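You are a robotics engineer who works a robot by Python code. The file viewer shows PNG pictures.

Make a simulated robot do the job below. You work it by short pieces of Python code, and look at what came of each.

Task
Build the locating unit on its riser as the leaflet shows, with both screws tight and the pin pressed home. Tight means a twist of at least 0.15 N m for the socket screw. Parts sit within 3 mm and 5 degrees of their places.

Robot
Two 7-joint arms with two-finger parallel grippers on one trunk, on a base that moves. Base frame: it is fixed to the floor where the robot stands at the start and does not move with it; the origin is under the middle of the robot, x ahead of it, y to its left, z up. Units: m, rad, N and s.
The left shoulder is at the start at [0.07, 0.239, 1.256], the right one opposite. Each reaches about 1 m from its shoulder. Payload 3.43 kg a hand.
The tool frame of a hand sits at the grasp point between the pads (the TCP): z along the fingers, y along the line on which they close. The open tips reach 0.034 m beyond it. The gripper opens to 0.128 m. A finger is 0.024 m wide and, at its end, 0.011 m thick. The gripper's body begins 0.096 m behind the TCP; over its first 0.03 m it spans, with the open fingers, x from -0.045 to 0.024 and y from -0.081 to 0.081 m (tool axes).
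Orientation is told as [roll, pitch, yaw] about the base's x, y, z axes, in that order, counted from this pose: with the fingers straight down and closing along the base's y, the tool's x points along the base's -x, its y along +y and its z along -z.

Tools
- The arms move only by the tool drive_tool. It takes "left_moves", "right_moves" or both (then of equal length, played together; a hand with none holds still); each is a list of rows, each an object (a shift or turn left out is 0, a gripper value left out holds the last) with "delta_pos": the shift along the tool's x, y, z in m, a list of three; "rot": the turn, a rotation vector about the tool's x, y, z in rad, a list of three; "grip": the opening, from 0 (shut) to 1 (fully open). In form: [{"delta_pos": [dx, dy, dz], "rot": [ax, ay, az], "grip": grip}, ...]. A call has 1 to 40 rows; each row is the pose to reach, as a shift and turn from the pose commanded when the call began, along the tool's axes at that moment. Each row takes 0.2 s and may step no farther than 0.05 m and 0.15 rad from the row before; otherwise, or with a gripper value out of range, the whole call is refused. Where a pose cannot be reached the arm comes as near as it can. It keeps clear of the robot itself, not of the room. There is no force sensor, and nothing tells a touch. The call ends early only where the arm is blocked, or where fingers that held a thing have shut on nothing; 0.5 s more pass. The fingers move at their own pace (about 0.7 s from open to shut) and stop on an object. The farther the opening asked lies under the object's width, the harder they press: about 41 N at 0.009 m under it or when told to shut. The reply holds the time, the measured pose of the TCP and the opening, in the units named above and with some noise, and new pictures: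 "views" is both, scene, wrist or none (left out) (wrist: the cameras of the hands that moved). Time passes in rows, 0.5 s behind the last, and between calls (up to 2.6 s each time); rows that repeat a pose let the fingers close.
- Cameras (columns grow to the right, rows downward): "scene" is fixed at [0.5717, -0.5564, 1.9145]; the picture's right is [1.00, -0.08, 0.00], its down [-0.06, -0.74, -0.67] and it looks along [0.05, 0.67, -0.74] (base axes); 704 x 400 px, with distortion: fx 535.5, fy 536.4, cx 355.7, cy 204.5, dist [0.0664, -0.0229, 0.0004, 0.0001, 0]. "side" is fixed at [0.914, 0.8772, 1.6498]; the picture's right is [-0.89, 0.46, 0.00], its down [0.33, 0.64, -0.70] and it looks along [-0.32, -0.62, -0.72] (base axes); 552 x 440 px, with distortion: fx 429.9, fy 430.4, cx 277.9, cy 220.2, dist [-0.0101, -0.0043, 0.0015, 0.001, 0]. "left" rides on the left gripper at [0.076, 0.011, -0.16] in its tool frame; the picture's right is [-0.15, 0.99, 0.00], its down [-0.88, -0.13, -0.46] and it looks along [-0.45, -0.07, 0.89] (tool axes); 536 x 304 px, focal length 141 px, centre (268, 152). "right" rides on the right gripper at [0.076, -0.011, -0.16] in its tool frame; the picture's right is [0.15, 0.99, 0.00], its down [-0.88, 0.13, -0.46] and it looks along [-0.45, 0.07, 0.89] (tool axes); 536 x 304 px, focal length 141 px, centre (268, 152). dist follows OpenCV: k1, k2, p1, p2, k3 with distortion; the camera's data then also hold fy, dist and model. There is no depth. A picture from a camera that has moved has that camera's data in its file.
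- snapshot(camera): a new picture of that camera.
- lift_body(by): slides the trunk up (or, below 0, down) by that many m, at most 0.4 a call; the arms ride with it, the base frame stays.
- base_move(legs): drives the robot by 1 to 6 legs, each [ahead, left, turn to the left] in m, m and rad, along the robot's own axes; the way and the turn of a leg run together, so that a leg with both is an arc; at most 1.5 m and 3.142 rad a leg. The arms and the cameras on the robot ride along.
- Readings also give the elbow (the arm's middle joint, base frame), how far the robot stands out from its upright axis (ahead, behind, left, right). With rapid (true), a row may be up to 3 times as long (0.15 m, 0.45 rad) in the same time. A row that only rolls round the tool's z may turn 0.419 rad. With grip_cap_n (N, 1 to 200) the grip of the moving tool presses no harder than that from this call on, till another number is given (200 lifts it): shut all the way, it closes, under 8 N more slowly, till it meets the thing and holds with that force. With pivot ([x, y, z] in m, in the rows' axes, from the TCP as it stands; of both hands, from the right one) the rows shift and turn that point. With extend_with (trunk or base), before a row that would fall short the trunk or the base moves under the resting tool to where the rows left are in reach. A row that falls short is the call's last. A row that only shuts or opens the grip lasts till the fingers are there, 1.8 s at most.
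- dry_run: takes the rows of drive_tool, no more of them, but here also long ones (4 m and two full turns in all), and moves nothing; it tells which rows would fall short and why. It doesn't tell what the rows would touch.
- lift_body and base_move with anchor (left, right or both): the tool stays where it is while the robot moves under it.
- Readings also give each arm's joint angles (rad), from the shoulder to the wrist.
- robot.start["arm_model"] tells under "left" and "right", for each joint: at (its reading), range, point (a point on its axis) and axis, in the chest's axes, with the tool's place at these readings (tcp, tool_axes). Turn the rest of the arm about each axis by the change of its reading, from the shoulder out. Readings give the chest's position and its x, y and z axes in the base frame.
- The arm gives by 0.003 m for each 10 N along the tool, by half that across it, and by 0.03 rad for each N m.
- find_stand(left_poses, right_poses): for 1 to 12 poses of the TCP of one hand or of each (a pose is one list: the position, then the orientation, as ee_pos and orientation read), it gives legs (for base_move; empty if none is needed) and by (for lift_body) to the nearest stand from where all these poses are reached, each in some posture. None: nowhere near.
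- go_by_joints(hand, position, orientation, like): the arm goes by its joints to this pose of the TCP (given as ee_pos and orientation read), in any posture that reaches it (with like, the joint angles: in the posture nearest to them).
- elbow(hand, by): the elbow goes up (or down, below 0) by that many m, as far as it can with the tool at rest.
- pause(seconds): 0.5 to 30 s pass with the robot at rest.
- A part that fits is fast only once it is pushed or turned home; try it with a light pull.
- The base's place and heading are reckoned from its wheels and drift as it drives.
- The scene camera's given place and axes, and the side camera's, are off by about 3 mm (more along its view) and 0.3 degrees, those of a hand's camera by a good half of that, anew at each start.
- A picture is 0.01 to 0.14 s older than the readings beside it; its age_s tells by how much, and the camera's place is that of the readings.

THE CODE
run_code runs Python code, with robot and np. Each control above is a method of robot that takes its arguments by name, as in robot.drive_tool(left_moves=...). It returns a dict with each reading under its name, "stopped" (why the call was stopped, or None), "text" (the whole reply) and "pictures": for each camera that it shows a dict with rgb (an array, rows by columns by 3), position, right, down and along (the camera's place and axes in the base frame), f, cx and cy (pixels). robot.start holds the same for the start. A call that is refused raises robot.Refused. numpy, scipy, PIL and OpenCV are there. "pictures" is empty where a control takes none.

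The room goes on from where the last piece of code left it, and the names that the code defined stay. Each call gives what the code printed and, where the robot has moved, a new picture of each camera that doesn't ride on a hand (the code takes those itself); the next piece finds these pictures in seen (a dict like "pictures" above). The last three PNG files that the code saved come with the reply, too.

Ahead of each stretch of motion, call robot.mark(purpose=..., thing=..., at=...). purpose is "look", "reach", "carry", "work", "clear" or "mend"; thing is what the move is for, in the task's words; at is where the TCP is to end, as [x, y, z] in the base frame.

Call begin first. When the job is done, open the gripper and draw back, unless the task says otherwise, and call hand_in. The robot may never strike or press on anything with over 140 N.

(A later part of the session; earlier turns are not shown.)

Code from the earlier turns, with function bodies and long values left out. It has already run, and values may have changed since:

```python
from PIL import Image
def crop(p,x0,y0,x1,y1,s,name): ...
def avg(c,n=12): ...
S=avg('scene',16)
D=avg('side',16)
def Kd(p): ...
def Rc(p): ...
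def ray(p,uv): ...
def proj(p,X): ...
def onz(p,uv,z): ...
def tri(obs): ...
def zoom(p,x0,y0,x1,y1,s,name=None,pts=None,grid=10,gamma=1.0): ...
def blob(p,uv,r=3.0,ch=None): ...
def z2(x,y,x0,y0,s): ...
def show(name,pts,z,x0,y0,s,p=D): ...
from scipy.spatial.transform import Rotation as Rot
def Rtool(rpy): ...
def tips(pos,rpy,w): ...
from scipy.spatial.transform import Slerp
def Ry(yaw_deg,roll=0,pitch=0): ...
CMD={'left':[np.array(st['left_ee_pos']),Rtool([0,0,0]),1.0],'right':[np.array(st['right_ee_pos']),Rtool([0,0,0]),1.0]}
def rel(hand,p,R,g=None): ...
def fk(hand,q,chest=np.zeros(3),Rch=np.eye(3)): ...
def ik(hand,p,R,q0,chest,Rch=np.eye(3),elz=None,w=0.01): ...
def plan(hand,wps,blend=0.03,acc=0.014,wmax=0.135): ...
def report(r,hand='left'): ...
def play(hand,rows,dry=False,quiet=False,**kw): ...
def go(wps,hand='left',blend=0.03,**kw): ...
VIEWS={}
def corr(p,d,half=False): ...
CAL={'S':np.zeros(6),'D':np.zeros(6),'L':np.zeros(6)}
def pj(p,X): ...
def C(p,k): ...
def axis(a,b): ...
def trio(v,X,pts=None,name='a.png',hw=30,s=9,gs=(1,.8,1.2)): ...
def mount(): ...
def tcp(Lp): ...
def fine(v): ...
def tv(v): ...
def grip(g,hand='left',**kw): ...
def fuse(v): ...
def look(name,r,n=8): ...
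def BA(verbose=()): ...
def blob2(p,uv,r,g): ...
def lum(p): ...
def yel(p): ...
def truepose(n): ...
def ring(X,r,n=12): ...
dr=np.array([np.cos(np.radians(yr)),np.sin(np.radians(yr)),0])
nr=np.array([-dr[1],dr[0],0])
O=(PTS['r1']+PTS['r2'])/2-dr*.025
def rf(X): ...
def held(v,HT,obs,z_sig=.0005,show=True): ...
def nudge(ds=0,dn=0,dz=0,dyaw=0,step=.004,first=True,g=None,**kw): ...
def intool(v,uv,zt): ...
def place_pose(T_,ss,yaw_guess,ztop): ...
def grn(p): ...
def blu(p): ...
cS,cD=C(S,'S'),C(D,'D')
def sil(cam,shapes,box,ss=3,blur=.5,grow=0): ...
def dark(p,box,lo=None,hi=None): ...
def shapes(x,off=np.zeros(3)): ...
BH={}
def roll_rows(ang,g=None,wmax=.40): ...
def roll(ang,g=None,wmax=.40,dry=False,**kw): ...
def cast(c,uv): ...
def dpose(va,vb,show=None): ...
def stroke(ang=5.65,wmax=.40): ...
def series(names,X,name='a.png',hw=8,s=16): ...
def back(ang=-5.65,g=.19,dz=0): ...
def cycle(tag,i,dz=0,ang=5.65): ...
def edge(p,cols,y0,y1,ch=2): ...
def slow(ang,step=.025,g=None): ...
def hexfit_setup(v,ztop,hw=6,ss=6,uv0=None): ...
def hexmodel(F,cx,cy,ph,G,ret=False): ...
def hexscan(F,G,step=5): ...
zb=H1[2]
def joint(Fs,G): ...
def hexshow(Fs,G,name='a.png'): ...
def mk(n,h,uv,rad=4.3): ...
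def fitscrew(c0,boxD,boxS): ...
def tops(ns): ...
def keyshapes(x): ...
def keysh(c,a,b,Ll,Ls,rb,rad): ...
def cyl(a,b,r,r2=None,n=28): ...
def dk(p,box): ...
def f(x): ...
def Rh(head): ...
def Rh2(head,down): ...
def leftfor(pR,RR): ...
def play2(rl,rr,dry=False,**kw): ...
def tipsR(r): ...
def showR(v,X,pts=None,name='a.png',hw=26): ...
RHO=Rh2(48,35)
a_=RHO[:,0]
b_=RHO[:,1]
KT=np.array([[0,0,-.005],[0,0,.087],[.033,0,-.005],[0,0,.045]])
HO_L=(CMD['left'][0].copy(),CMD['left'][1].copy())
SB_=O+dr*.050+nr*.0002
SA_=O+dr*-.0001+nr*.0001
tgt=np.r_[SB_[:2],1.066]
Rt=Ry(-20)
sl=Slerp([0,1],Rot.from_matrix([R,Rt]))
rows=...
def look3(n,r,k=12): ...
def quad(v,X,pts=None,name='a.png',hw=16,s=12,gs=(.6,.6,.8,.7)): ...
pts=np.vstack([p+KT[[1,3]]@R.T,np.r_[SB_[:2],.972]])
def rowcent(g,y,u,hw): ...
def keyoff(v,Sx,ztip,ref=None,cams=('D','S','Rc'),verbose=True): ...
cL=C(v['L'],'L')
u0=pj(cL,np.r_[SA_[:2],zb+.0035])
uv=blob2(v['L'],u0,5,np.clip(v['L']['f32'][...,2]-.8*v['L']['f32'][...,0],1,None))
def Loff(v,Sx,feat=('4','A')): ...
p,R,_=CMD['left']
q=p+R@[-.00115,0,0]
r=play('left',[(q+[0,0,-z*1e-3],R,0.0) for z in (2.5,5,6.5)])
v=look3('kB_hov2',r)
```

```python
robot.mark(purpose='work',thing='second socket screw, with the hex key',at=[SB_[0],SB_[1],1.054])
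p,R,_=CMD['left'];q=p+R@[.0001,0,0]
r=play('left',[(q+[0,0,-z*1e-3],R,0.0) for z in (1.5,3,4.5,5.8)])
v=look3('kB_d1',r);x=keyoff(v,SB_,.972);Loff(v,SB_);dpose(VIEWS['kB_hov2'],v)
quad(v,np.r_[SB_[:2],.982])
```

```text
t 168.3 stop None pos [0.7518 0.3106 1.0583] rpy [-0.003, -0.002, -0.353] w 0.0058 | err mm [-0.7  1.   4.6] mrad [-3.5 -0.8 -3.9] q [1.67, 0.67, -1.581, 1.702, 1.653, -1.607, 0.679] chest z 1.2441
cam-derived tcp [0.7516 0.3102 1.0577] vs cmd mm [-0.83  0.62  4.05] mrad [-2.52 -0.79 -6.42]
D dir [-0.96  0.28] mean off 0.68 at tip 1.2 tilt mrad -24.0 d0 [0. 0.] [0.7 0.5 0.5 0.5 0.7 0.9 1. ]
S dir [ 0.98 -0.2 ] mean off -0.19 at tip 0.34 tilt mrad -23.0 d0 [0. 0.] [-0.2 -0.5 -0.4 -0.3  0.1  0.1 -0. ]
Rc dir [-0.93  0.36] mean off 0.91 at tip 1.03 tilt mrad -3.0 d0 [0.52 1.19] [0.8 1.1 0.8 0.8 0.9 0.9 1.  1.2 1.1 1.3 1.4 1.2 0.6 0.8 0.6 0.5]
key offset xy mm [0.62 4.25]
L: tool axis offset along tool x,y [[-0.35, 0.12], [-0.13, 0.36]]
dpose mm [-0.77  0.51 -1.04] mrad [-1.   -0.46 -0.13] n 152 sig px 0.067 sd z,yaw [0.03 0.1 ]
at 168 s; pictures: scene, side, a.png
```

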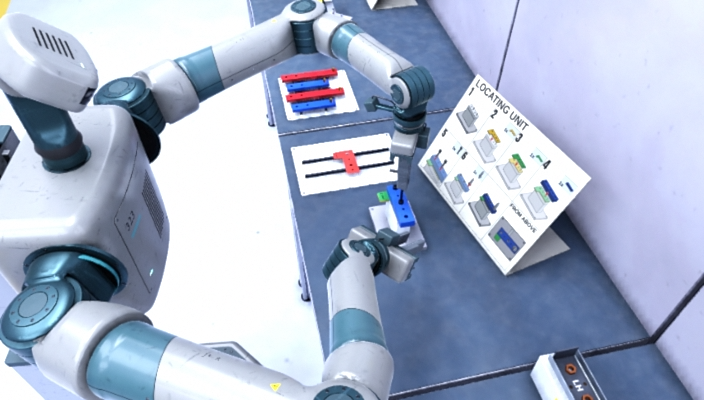

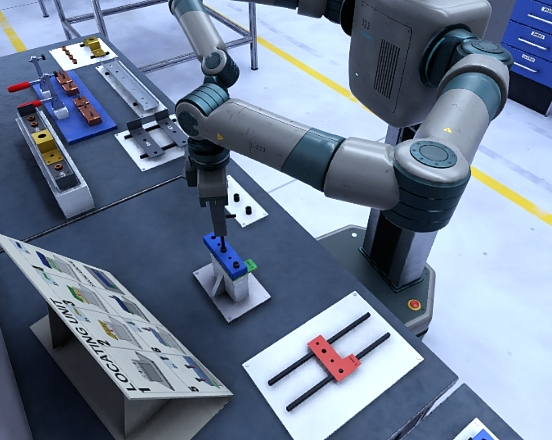

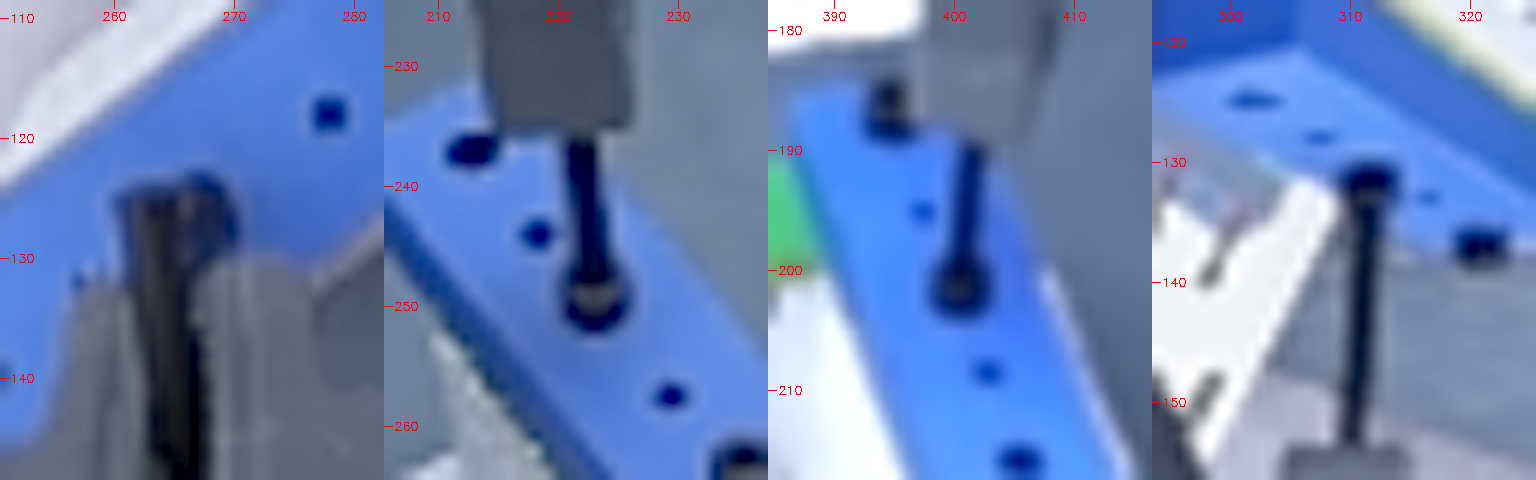

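```python
KOFF=np.array([.0008,0,0])
def kturn(deg,shift=(0,0,0),n=1):
    p,R,g=CMD['left'];c=p+R@KOFF;rows=[]
    for i in range(1,n+1):
        Rn=R@Rot.from_euler('z',deg*i/n,degrees=True).as_matrix();rows.append((c+np.array(shift)*i/n-Rn@KOFF,Rn,g))
    r=play('left',rows,quiet=True)
    pc,Rc_=tcp(robot.snapshot(camera='left')['pictures']['left'])
    z=(r['left_ee_pos'][2]+pc[2])/2;lag=np.mean([Rot.from_matrix(X@CMD['left'][1].T).as_rotvec()[2] for X in(Rtool(r['left_orientation']),Rc_)])*1e3
    print('yaw %.1f z %.4f give %.1f mm lag %.1f mrad w %.1f'%(np.degrees(r['left_orientation'][2]),z,(z-CMD['left'][0][2])*1e3,lag,r['left_grip_width']*1e3),r['left_orientation'][:2],r['stopped'])
    return r,z,lag
R=CMD['left'][1];sh=R@[-.0006,-.0002,-.0005]
for i in range(8):
    r,z,lag=kturn(7.5,sh if i==0 else (0,0,0))
    if z<1.0563 or lag>12 or r['left_grip_width']>.0068 or r['stopped']: break
v=look3('kB_d2',r);x=keyoff(v,SB_,.972);Loff(v,SB_)
quad(v,np.r_[SB_[:2],.982])
```

```text
yaw -27.1 z 1.0575 give 3.3 mm lag 5.2 mrad w 5.8 [-0.004, 0.002] None
yaw -34.7 z 1.0569 give 2.7 mm lag 3.6 mrad w 5.8 [-0.005, 0.004] None
yaw -42.5 z 1.0578 give 3.6 mm lag -0.8 mrad w 5.8 [-0.003, 0.002] None
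yaw -50.0 z 1.0537 give -0.5 mm lag 0.1 mrad w 5.8 [0.0, -0.001] None
cam-derived tcp [0.7529 0.3086 1.0531] vs cmd mm [ 0.17 -0.28 -1.06] mrad [-0.73  0.23 -0.47]
D dir [-0.96  0.28] mean off -0.24 at tip 0.6 tilt mrad -37.0 d0 [0. 0.] [-0.5 -0.3 -0.2 -0.2 -0.3 -0.   0.3]
S dir [ 0.98 -0.2 ] mean off 0.31 at tip 1.08 tilt mrad -38.0 d0 [0. 0.] [-0.4 -0.   0.2  0.3  0.6  0.5  0.3]
Rc dir [-0.93  0.36] mean off 0.42 at tip 0.16 tilt mrad 7.0 d0 [0.44 0.98] [-0.8 -0.3  0.4  1.   0.5  0.6  0.7  0.7  0.4  0.5  0.4  0.5  0.2 -0.2
  0.1  0.3  0.9]
key offset xy mm [1.29 4.24]
L: tool axis offset along tool x,y [[-0.54, 0.04], [-0.37, 0.0]]
at 171 s; pictures: scene, side, a.png
```

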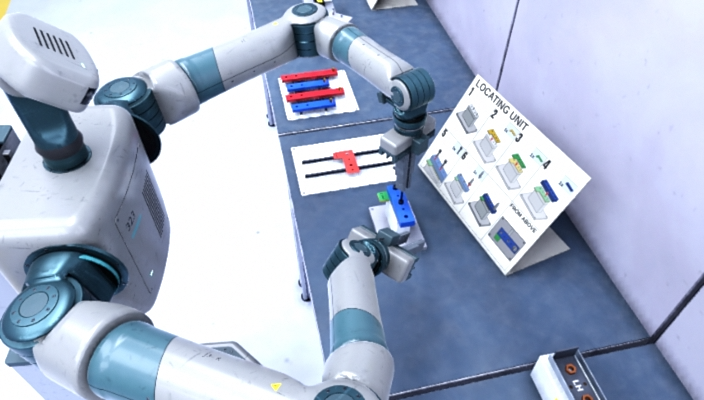

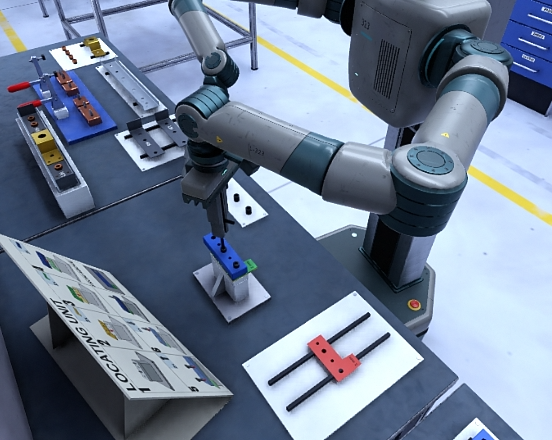

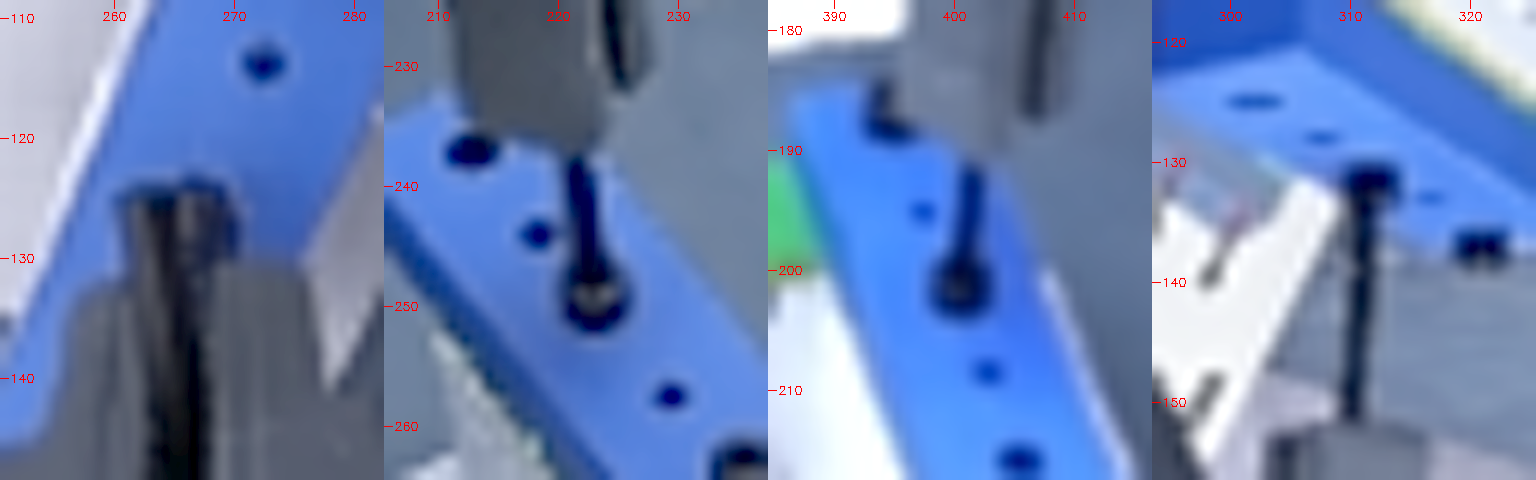

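```python
for i in range(10):
    r,z,lag=kturn(5,(0,0,-.0022) if i==0 else (0,0,0))
    if lag>13 or r['left_grip_width']>.0068 or r['stopped']: break
v=look3('kB_t1',r)
quad(v,np.r_[SB_[:2],.982])
```

```text
yaw -54.7 z 1.0539 give 1.9 mm lag 3.6 mrad w 5.8 [0.0, -0.003] None
yaw -59.9 z 1.0539 give 1.9 mm lag 2.4 mrad w 5.8 [-0.001, -0.003] None
yaw -64.8 z 1.0543 give 2.3 mm lag 2.3 mrad w 5.9 [-0.006, -0.002] None
yaw -69.6 z 1.0535 give 1.5 mm lag 6.6 mrad w 5.9 [0.0, 0.001] None
yaw -74.5 z 1.0537 give 1.7 mm lag 7.3 mrad w 5.9 [0.0, 0.002] None
yaw -79.1 z 1.0535 give 1.5 mm lag 15.5 mrad w 5.9 [0.001, 0.002] None
cam-derived tcp [0.7529 0.308  1.0532] vs cmd mm [ 0.59 -0.7   1.24] mrad [ 0.9  -1.71 14.76]
at 175 s; pictures: scene, side, a.png
```

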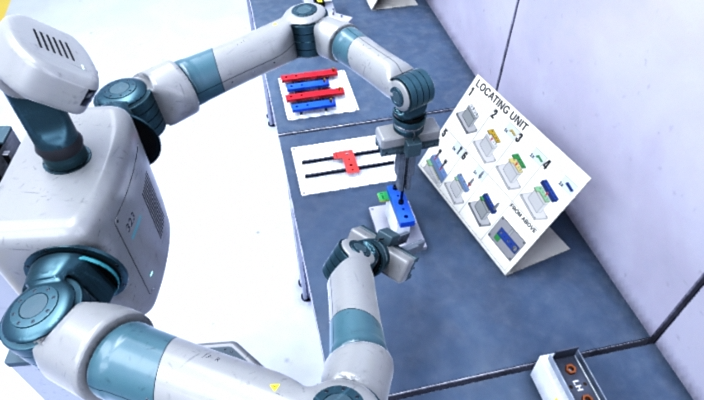

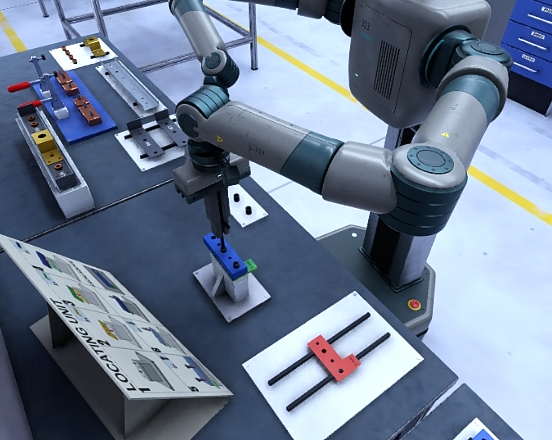

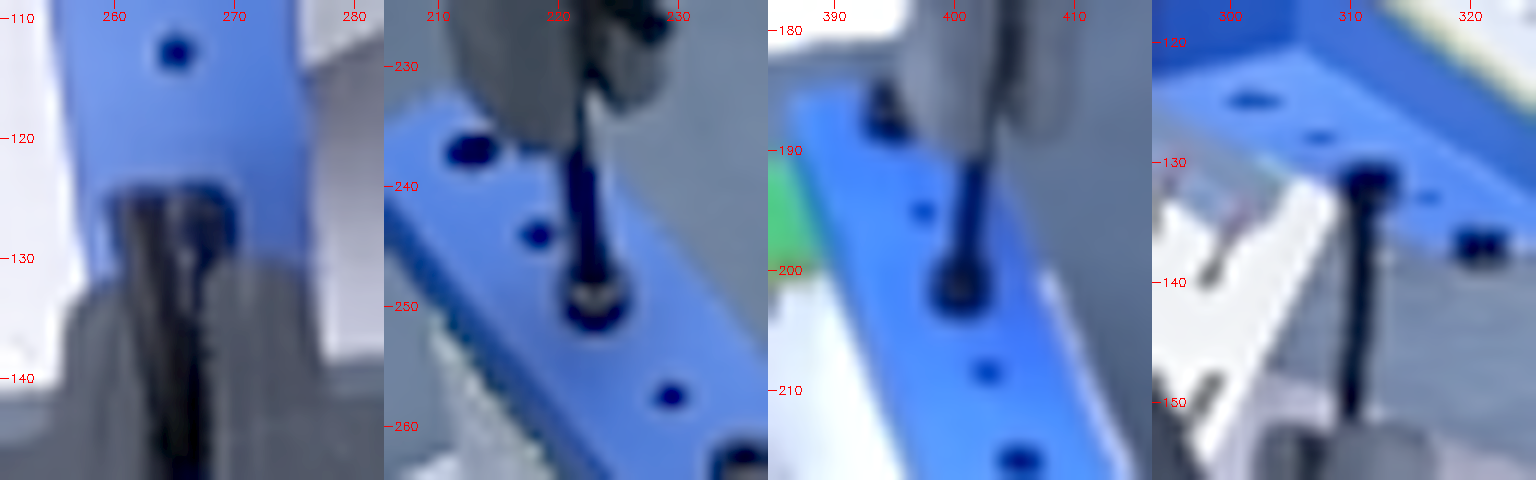

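```python
r,z,lag=kturn(2)
v=look3('kB_t2',r)
quad(v,np.r_[SB_[:2],.982])
```

```text
yaw -80.9 z 1.0537 give 1.7 mm lag 18.4 mrad w 5.7 [0.005, 0.0] None
cam-derived tcp [0.7511 0.3082 1.0536] vs cmd mm [-1.17 -0.47  1.59] mrad [ 2.73 -2.76 17.72]
at 175 s; pictures: scene, side, a.png
```

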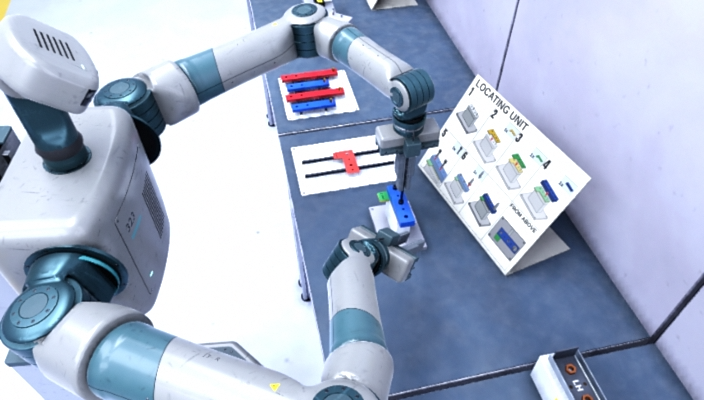

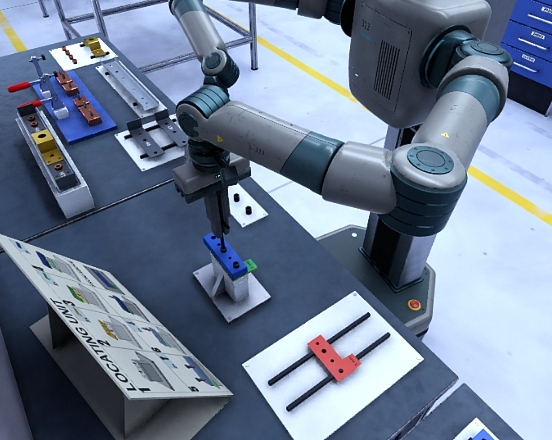

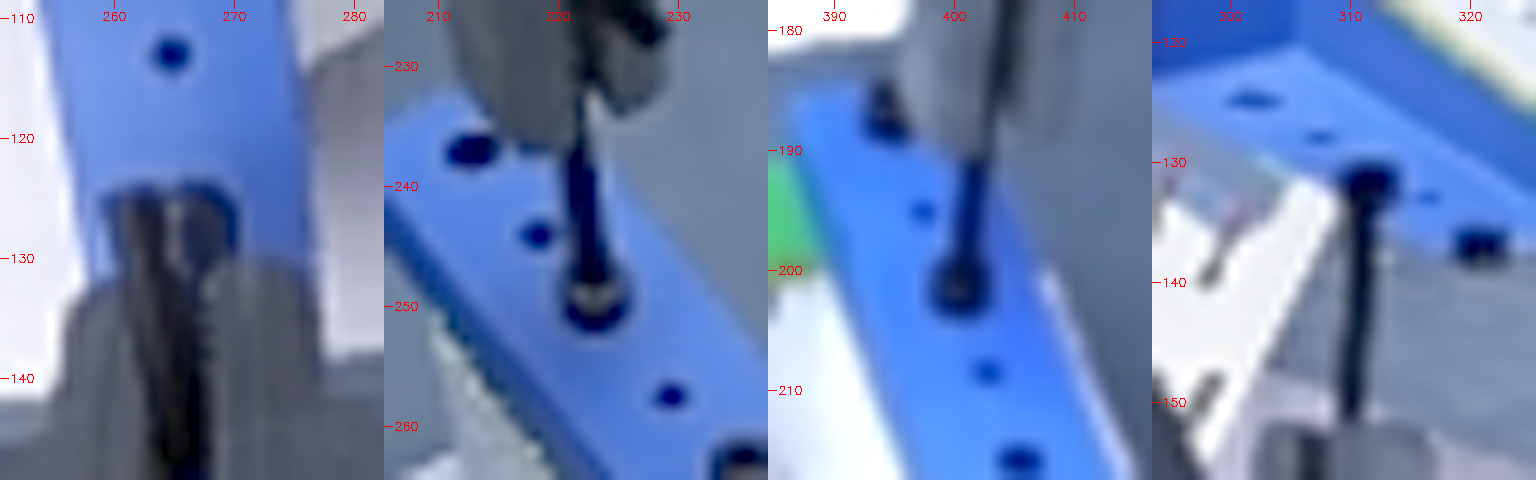

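```python
p,R,g=CMD['left'];c=p+R@KOFF;off=c[:2]-SB_[:2];print('cmd axis offset mm',off*1e3)
R1=R@Rot.from_euler('z',-3,degrees=True).as_matrix();RA=Ry(-15)
tgt=np.r_[SA_[:2]+off,1.0600]-RA@KOFF
robot.mark(purpose='carry',thing='hex key, to the first socket screw',at=tgt.tolist())
pre=[(c-R1@KOFF+[0,0,z],R1,0.0) for z in(.001,.004,.008)]
save=CMD['left'];CMD['left']=list(pre[-1])
rows=plan('left',[(pre[-1][0]+[0,0,.008],R1,None,.006),(tgt+[0,0,.008],RA,None,.02),(tgt,RA,None,.004)],.004);CMD['left']=save
r=play('left',pre+rows)
v=look3('kA_hov',r);x=keyoff(v,SA_,.974);Loff(v,SA_,('4',))
quad(v,np.r_[SA_[:2],.982])
```

```text
cmd axis offset mm [ 0.7303347  -0.47865565]
t 179.8 stop None pos [0.7468 0.3597 1.0593] rpy [-0.002, 0.003, -0.265] w 0.0056 | err mm [ 1.2  0.9 -0.7] mrad [-1.1  3.4 -3.2] q [1.672, 0.768, -1.569, 1.728, 1.653, -1.63, 0.696] chest z 1.2429
cam-derived tcp [0.7448 0.3594 1.0599] vs cmd mm [-0.81  0.64 -0.12] mrad [-1.47  3.76 -3.97]
D dir [-0.95  0.31] mean off -0.24 at tip -0.04 tilt mrad -10.0 d0 [0. 0.] [-0.3 -0.5 -0.2 -0.1 -0.1 -0.2 -0.3]
S dir [ 0.98 -0.18] mean off 0.59 at tip 0.45 tilt mrad 4.0 d0 [0. 0.] [0.3 0.4 0.6 0.9 0.9 0.6 0. ]
Rc dir [-0.95  0.3 ] mean off -0.47 at tip -0.54 tilt mrad 5.0 d0 [0.65 1.45] [-0.5 -0.7 -0.6 -0.5 -0.7 -0.5 -0.3 -0.3 -0.2 -0.1 -0.3 -0.5 -0.4 -0.4
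 -0.7]
key offset xy mm [0.93 1.72]
L: tool axis offset along tool x,y [[1.12, -0.56]]
at 180 s; pictures: scene, side, a.png
```

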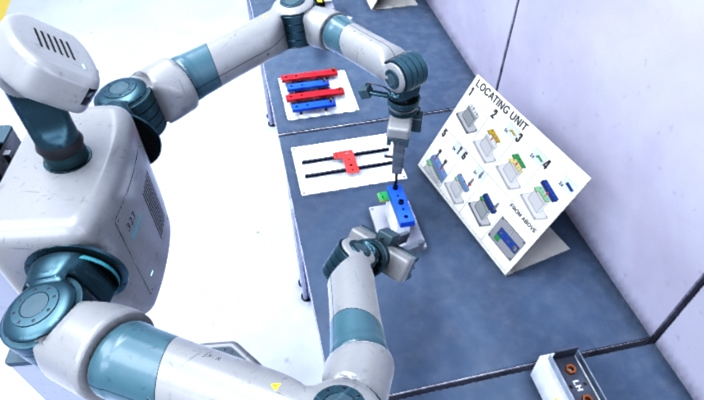

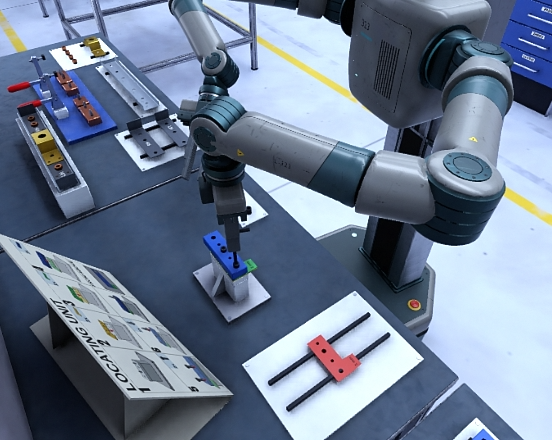

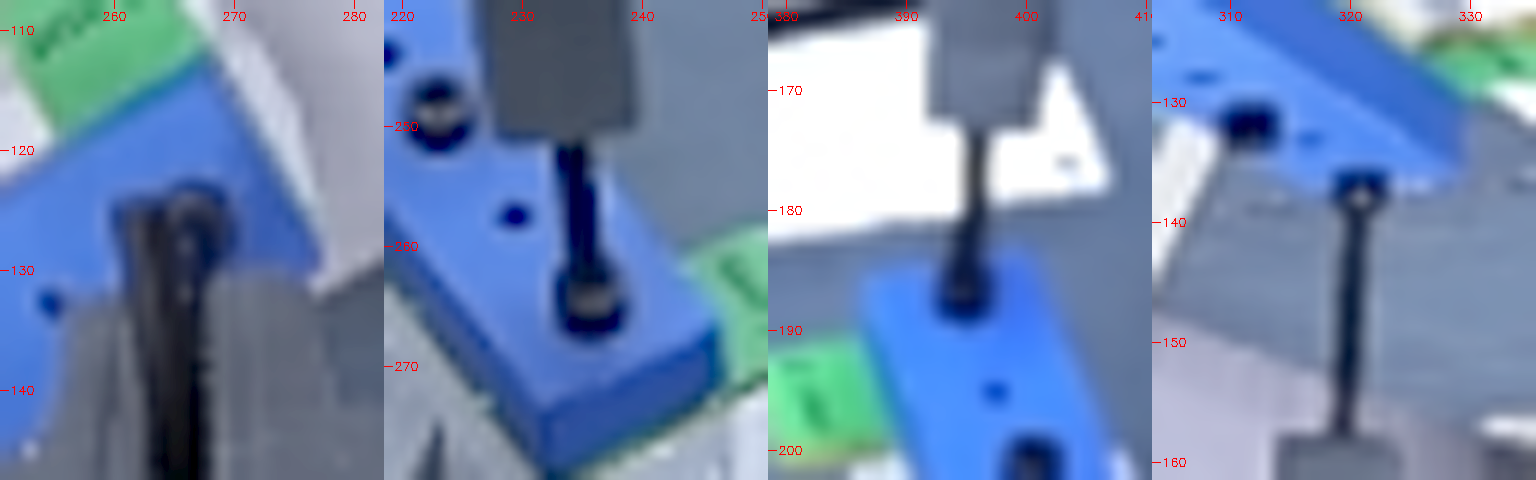

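```python
robot.mark(purpose='work',thing='first socket screw, with the hex key',at=[SA_[0],SA_[1],1.054])
p,R,_=CMD['left'];q=p+R@[.0001,0,0]
r=play('left',[(q+[0,0,-z*1e-3],R,0.0) for z in (1.5,3,4.5,5.8)])
v=look3('kA_d1',r);x=keyoff(v,SA_,.972);d_=dpose(VIEWS['kA_hov'],v)
if d_[2]>-.0042:
    for i in range(8):
        r,z,lag=kturn(7.5)
        if z<1.0558 or lag>12 or r['left_grip_width']>.0068 or r['stopped']: break
v=look3('kA_d2',r);x=keyoff(v,SA_,.972)
quad(v,np.r_[SA_[:2],.982])
```

```text
t 181.1 stop None pos [0.7463 0.3594 1.0548] rpy [0.0, 0.005, -0.265] w 0.0056 | err mm [0.8 0.6 0.6] mrad [ 1.3  4.8 -3.2] q [1.665, 0.766, -1.571, 1.728, 1.646, -1.625, 0.7] chest z 1.243
cam-derived tcp [0.7449 0.3575 1.0551] vs cmd mm [-0.64 -1.3   0.89] mrad [ 1.4   3.76 -4.95]
D dir [-0.95  0.31] mean off -0.13 at tip -0.1 tilt mrad -2.0 d0 [0. 0.] [-0.  -0.4 -0.2 -0.1 -0.1 -0.1 -0.2 -0.1]
S dir [ 0.98 -0.18] mean off 0.42 at tip -0.25 tilt mrad 32.0 d0 [0. 0.] [ 0.4  0.6  0.8  0.7  0.3 -0.   0. ]
Rc dir [-0.95  0.3 ] mean off -0.44 at tip -0.55 tilt mrad 5.0 d0 [0.69 1.47] [-0.4 -0.6 -0.6 -0.5 -0.6 -0.5 -0.4 -0.3 -0.2 -0.1 -0.3 -0.4 -0.4 -0.6]
key offset xy mm [0.63 1.04]
dpose mm [-0.41 -0.83 -4.26] mrad [2.77 0.16 0.84] n 134 sig px 0.108 sd z,yaw [0.04 0.13]
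cam-derived tcp [0.7449 0.3575 1.0551] vs cmd mm [-0.64 -1.3   0.89] mrad [ 1.4   3.76 -4.95]
D dir [-0.95  0.31] mean off -0.13 at tip -0.1 tilt mrad -2.0 d0 [0. 0.] [-0.  -0.4 -0.2 -0.1 -0.  -0.1 -0.2 -0.1]
S dir [ 0.98 -0.18] mean off 0.41 at tip -0.23 tilt mrad 32.0 d0 [0. 0.] [ 0.4  0.6  0.8  0.7  0.3 -0.   0. ]
Rc dir [-0.95  0.3 ] mean off -0.46 at tip -0.56 tilt mrad 5.0 d0 [0.69 1.46] [-0.5 -0.6 -0.6 -0.5 -0.6 -0.5 -0.4 -0.3 -0.2 -0.1 -0.3 -0.4 -0.4 -0.6]
key offset xy mm [0.61 0.96]
at 181 s; pictures: scene, side, a.png
```

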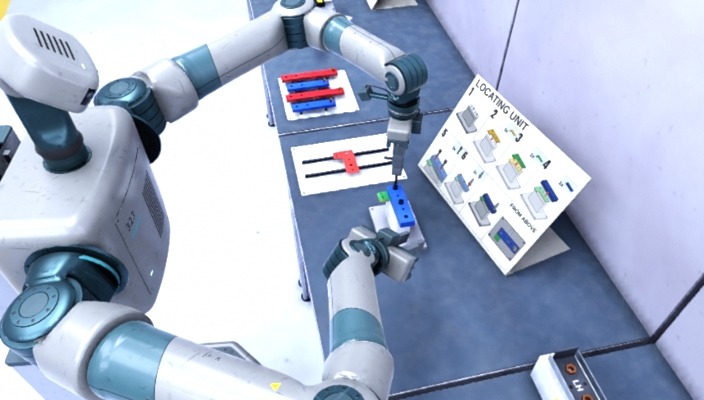

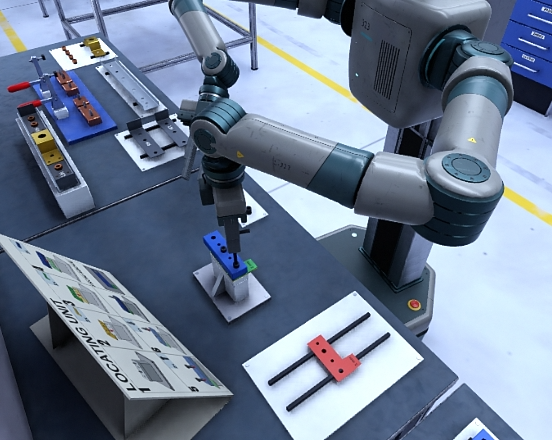

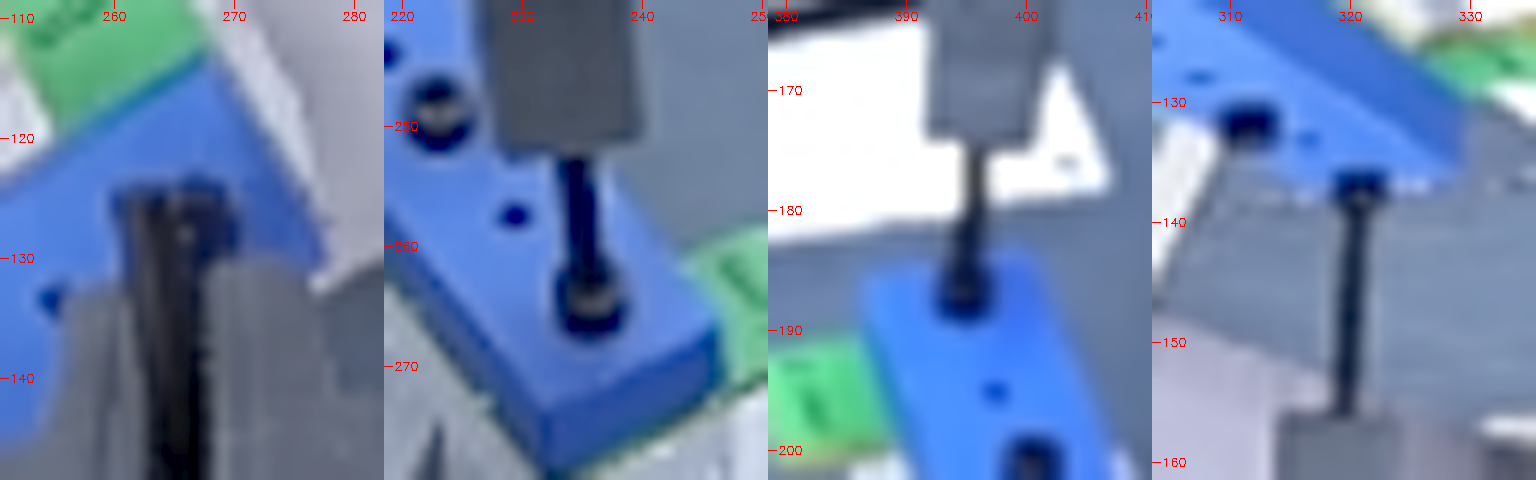

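```python
lag=0
for i in range(12):
    r,z,lag=kturn(5 if lag<10 else 2.5,(0,0,-.0024) if i==0 else (0,0,0))
    if lag>16 or r['left_grip_width']>.0068 or r['stopped'] or z>1.0565: break
v=look3('kA_t1',r)
quad(v,np.r_[SA_[:2],.982])
```

```text
yaw -19.2 z 1.0548 give 3.0 mm lag 13.2 mrad w 5.6 [0.007, 0.0] None
yaw -21.4 z 1.0540 give 2.2 mm lag 17.3 mrad w 5.7 [0.004, 0.002] None
cam-derived tcp [0.7448 0.3584 1.054 ] vs cmd mm [-0.68 -0.28  2.25] mrad [ 2.36 -0.56 15.9 ]
at 182 s; pictures: scene, side, a.png
```

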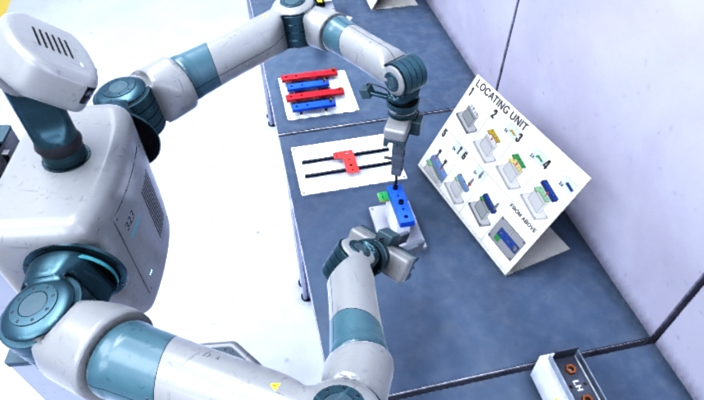

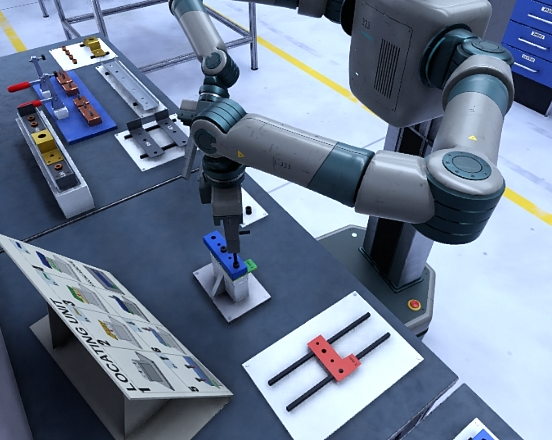

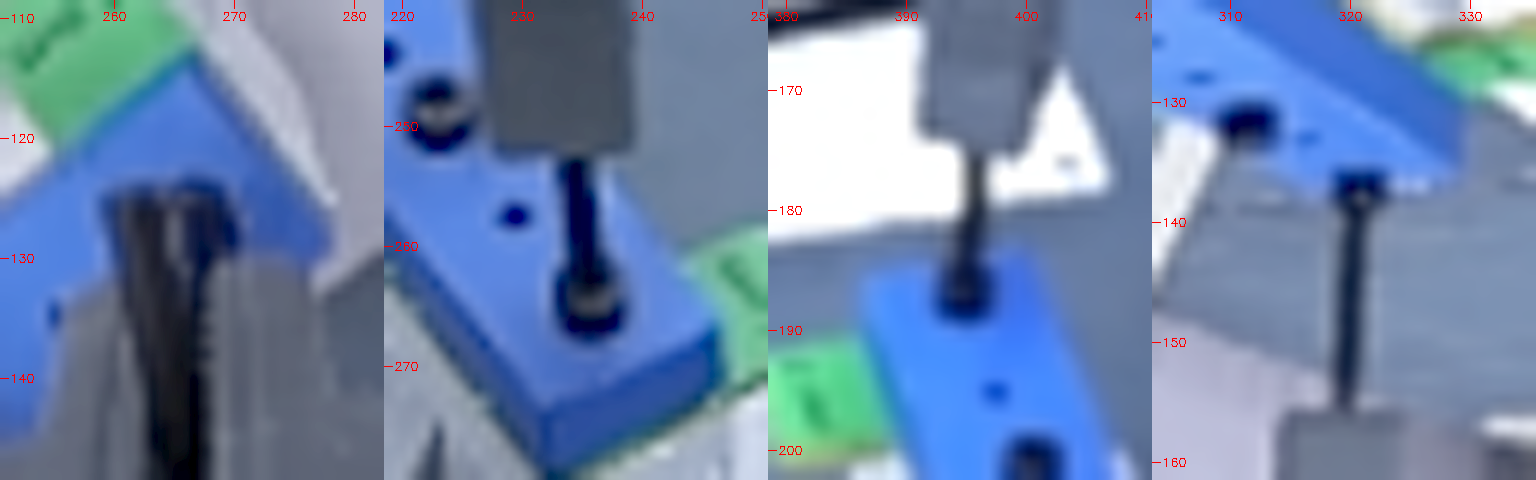

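```python
r,z,lag=kturn(2)
assert lag>15
p,R,g=CMD['left'];c=p+R@KOFF;R1=R@Rot.from_euler('z',-3.5,degrees=True).as_matrix()
pre=[(c-R1@KOFF+[0,0,z],R1,0.0) for z in(.001,.004,.009)]
ph,Rh_=HO_L;robot.mark(purpose='carry',thing='hex key, back to the right hand',at=ph.tolist())
save=CMD['left'];CMD['left']=list(pre[-1])
rows=plan('left',[(pre[-1][0]+[0,-.004,.022],R1,None,.012),(ph+RHO[:,2]*.03-a_*.008,Rh_,None,.03),(ph+RHO[:,2]*.008,Rh_,None,.012),(ph,Rh_,None,.006)],.01);CMD['left']=save
r=play('left',pre+rows,dry=True);assert 'every row' in r['text']
r=play('left',pre+rows);report(r,'right')
v=look3('k_back',r)
Image.fromarray(np.vstack([np.hstack([zoom(x['Rc'],240,110,300,170,7,gamma=.7),zoom(x['L'],235,105,295,165,7,gamma=.7),zoom(x['S'],395,200,437,242,10),zoom(x['D'],170,155,212,197,10,gamma=.6)]) for x in(VIEWS['k_left'],v)])).save('a.png')
```

```text
yaw -23.7 z 1.0541 give 2.3 mm lag 14.1 mrad w 5.7 [0.003, 0.002] None
Traceback (most recent call last):
  File "code72", line 3, in <module>
    assert lag>15
           ^^^^^^
AssertionError
at 183 s; pictures: scene, side
```

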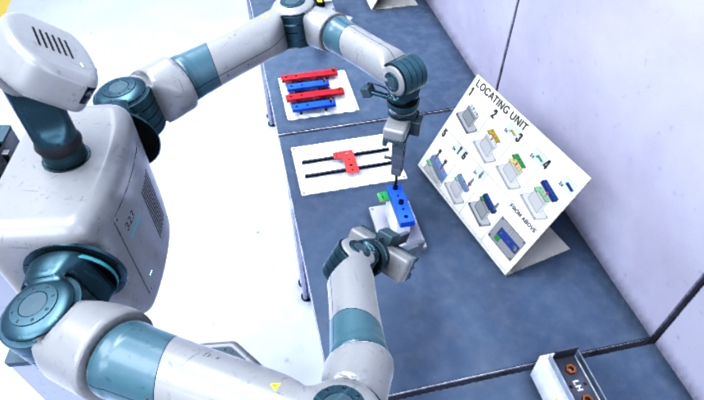

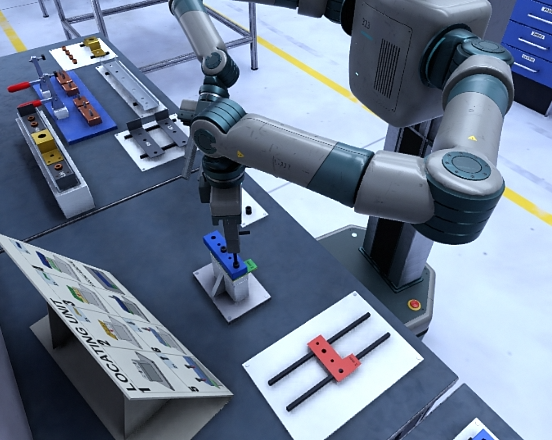

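```python
v=look3('kA_t2',r)
ns=['kB_hov2','kB_d2','kB_t1','kB_t2','kA_hov','kA_d2','kA_t1','kA_t2']
def legedge(v):
    g=v['L']['f32'][125:130,256:264,2].mean(0);return 255.5+((g-g[-2:].mean())/(g[1:3].mean()-g[-2:].mean())).clip(0,1)[1:].sum()+1
for n in ns: print(n,round(legedge(VIEWS[n]),2))
Image.fromarray(np.vstack([np.hstack([zoom(VIEWS[n]['L'],252,116,280,146,12,gamma=.55) for n in ns[i:i+4]]) for i in(0,4)])).save('a.png')
d_=dpose(VIEWS['kA_t1'],v);print('turned deg',np.degrees(d_[5]))
```

```text
cam-derived tcp [0.7464 0.3587 1.0544] vs cmd mm [ 0.94 -0.04  2.56] mrad [ 1.68  1.15 14.69]
kB_hov2 260.47
kB_d2 260.62
kB_t1 259.96
kB_t2 259.82
kA_hov 260.27
kA_d2 260.3
kA_t1 259.64
kA_t2 259.52
dpose mm [ 0.06 -0.04  0.06] mrad [  0.36   1.56 -37.91] n 143 sig px 0.199 sd z,yaw [0.11 0.38]
turned deg -2.172357632864412
at 183 s; pictures: a.png
```

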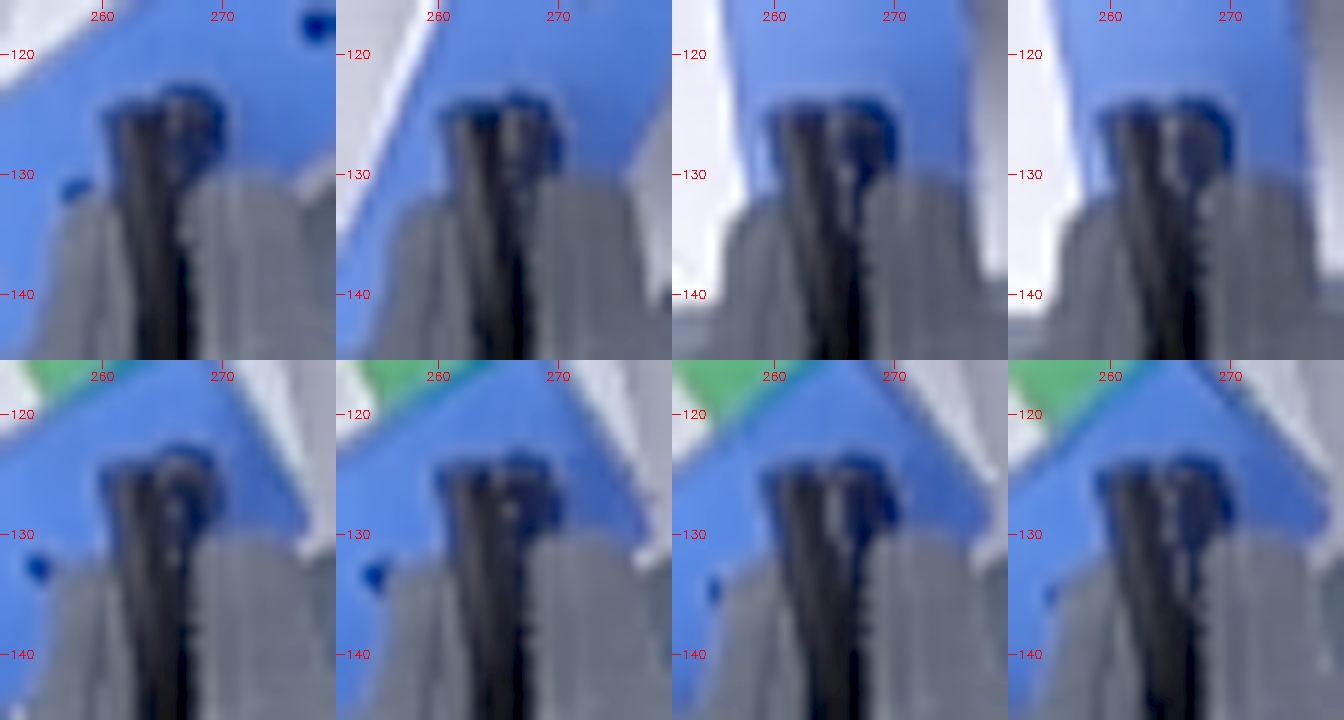

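```python
p,R,g=CMD['left'];c=p+R@KOFF;R1=R@Rot.from_euler('z',-3.5,degrees=True).as_matrix()
pre=[(c-R1@KOFF+[0,0,z],R1,0.0) for z in(.001,.004,.009)]
ph,Rh_=HO_L;robot.mark(purpose='carry',thing='hex key, back to the right hand',at=ph.tolist())
save=CMD['left'];CMD['left']=list(pre[-1])
rows=plan('left',[(pre[-1][0]+[0,-.004,.022],R1,None,.012),(ph+RHO[:,2]*.03-a_*.008,Rh_,None,.03),(ph+RHO[:,2]*.008,Rh_,None,.012),(ph,Rh_,None,.006)],.01);CMD['left']=save
print(np.array([x[0]+x[1]@[0,0,.087] for x in rows]).round(3).tolist())
r=play('left',pre+rows,dry=True);assert 'every row' in r['text']
r=play('left',pre+rows);report(r,'right')
v=look3('k_back',r)
Image.fromarray(np.vstack([np.hstack([zoom(x['Rc'],240,110,300,170,7,gamma=.7),zoom(x['L'],235,105,295,165,7,gamma=.7),zoom(x['S'],395,200,437,242,10),zoom(x['D'],170,155,212,197,10,gamma=.6)]) for x in(VIEWS['k_left'],v)])).save('a.png')
```

```text
[[0.745, 0.358, 0.981], [0.746, 0.354, 0.992], [0.747, 0.34, 0.995], [0.75, 0.31, 0.994], [0.752, 0.275, 0.993], [0.755, 0.241, 0.994], [0.757, 0.207, 0.995], [0.759, 0.175, 0.997], [0.76, 0.154, 0.999], [0.755, 0.144, 1.001], [0.748, 0.136, 1.004], [0.744, 0.131, 1.007], [0.742, 0.129, 1.009]]
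16 rows every row is in reach
t 186.6 stop None pos [0.7753 0.1646 1.0794] rpy [-0.613, -0.002, -0.731] w 0.0056 | err mm [ 0.4 -1.  -1.3] mrad [-2.9 -0.1  2. ] q [1.527, 0.398, -1.386, 1.192, 2.08, -1.651, 0.119] chest z 1.2455
t 186.6 stop None pos [0.734  0.1204 1.0486] rpy [0.003, -0.961, 0.838] w 0.0254 | err mm [ 1.3 -0.4  0.5] mrad [1.9 0.6 2.7] q [1.752, 0.564, -1.979, 2.159, -2.639, 0.696, -1.768] chest z 1.2455
cam-derived tcp [0.7743 0.1644 1.08  ] vs cmd mm [-0.61 -1.25 -0.63] mrad [-3.98 -1.81  1.98]
at 187 s; pictures: scene, side, a.png
```

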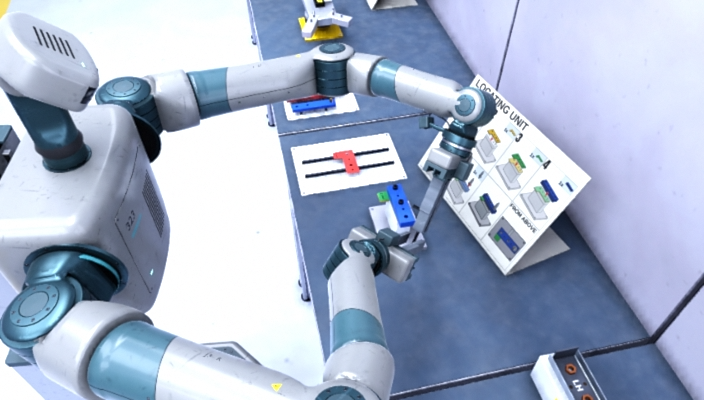

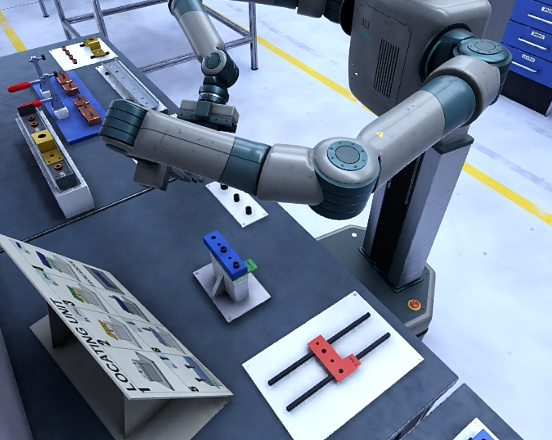

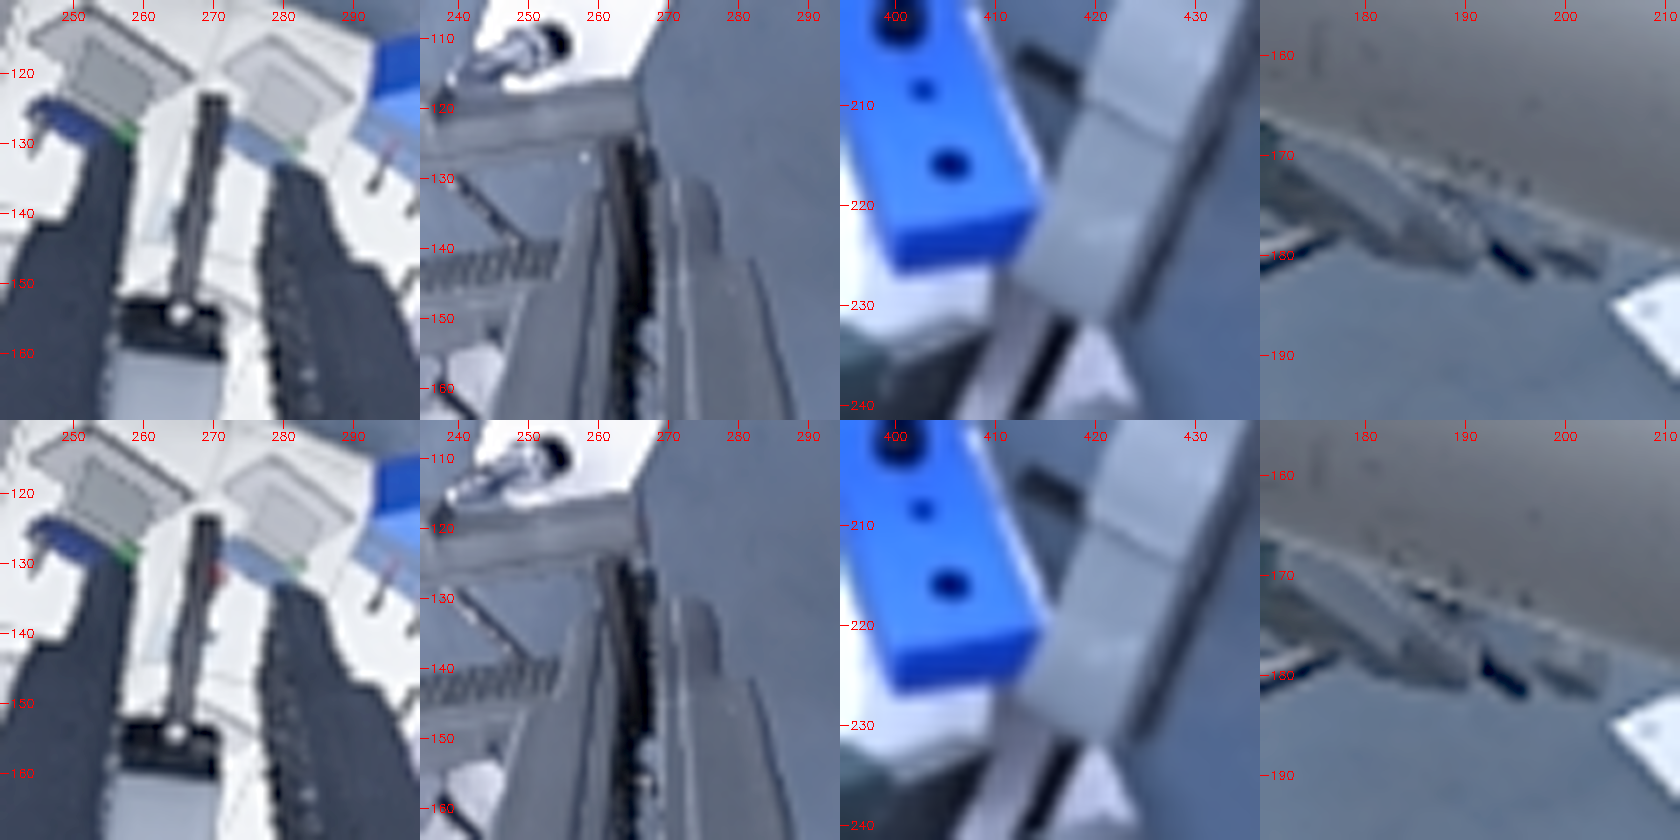

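```python
p,R,_=CMD['left'];q=p+b_*.0009-RHO[:,2]*.0009
r=play('left',[(q,R,0.0)],quiet=True)
r=grip(0.0,'right')
assert 0.004<r['right_grip_width']<0.0075
robot.mark(purpose='clear',thing='hex key',at=(q-a_*.06).tolist())
r=grip(0.26)
v=look3('k_right',r);report(r,'right')
Image.fromarray(np.vstack([np.hstack([zoom(x['Rc'],240,110,300,170,7,gamma=.7),zoom(x['L'],235,105,295,165,7,gamma=.7),zoom(x['S'],395,200,437,242,10),zoom(x['D'],170,155,212,197,10,gamma=.6)]) for x in(VIEWS['k_ho2'],v)])).save('a.png')
PN=np.array([.6353,.0085,0]);pts=np.array([PN+[0,0,z] for z in np.arange(.853,.935,.01)])
out=[]
for p_,c,hw in[(D,cD,16),(S,cS,16),(VIEWS['sA_up']['L'],C(VIEWS['sA_up']['L'],'L'),24),(VIEWS['k_ho']['L'],C(VIEWS['k_ho']['L'],'L'),16)]:
    u,w=pj(c,PN+[0,0,.885]).round().astype(int);out.append(np.vstack([zoom(p_,u-hw,w-hw,u+hw,w+hw,192/hw,gamma=.8,pts=x) for x in(None,proj(c,pts))]))
Image.fromarray(np.hstack(out)).save('b.png')
zoom(v['Rc'],0,0,536,304,3,'c.png',grid=20)
```

```text
t 188.2 stop None pos [0.7325 0.1206 1.0488] rpy [0.006, -0.96, 0.836] w 0.0059 | err mm [-0.2 -0.2  0.7] mrad [2.4 2.5 3.2] q [1.754, 0.562, -1.981, 2.157, -2.634, 0.691, -1.77] chest z 1.2455
t 189.0 stop None pos [0.7738 0.1645 1.0804] rpy [-0.612, -0.003, -0.732] w 0.0335 | err mm [ 0.  -1.2 -0.8] mrad [-2.8 -1.5  1. ] q [1.527, 0.398, -1.386, 1.196, 2.08, -1.651, 0.122] chest z 1.2455
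cam-derived tcp [0.7738 0.1638 1.0811] vs cmd mm [ 0.04 -1.88 -0.05] mrad [-3.86 -0.34  0.96]
t 189.0 stop None pos [0.7322 0.1205 1.0488] rpy [0.01, -0.956, 0.834] w 0.0059 | err mm [-0.5 -0.3  0.7] mrad [0.9 6.9 4.4] q [1.754, 0.564, -1.981, 2.157, -2.634, 0.693, -1.77] chest z 1.2455
at 189 s; pictures: scene, side, a.png, b.png, c.png
```

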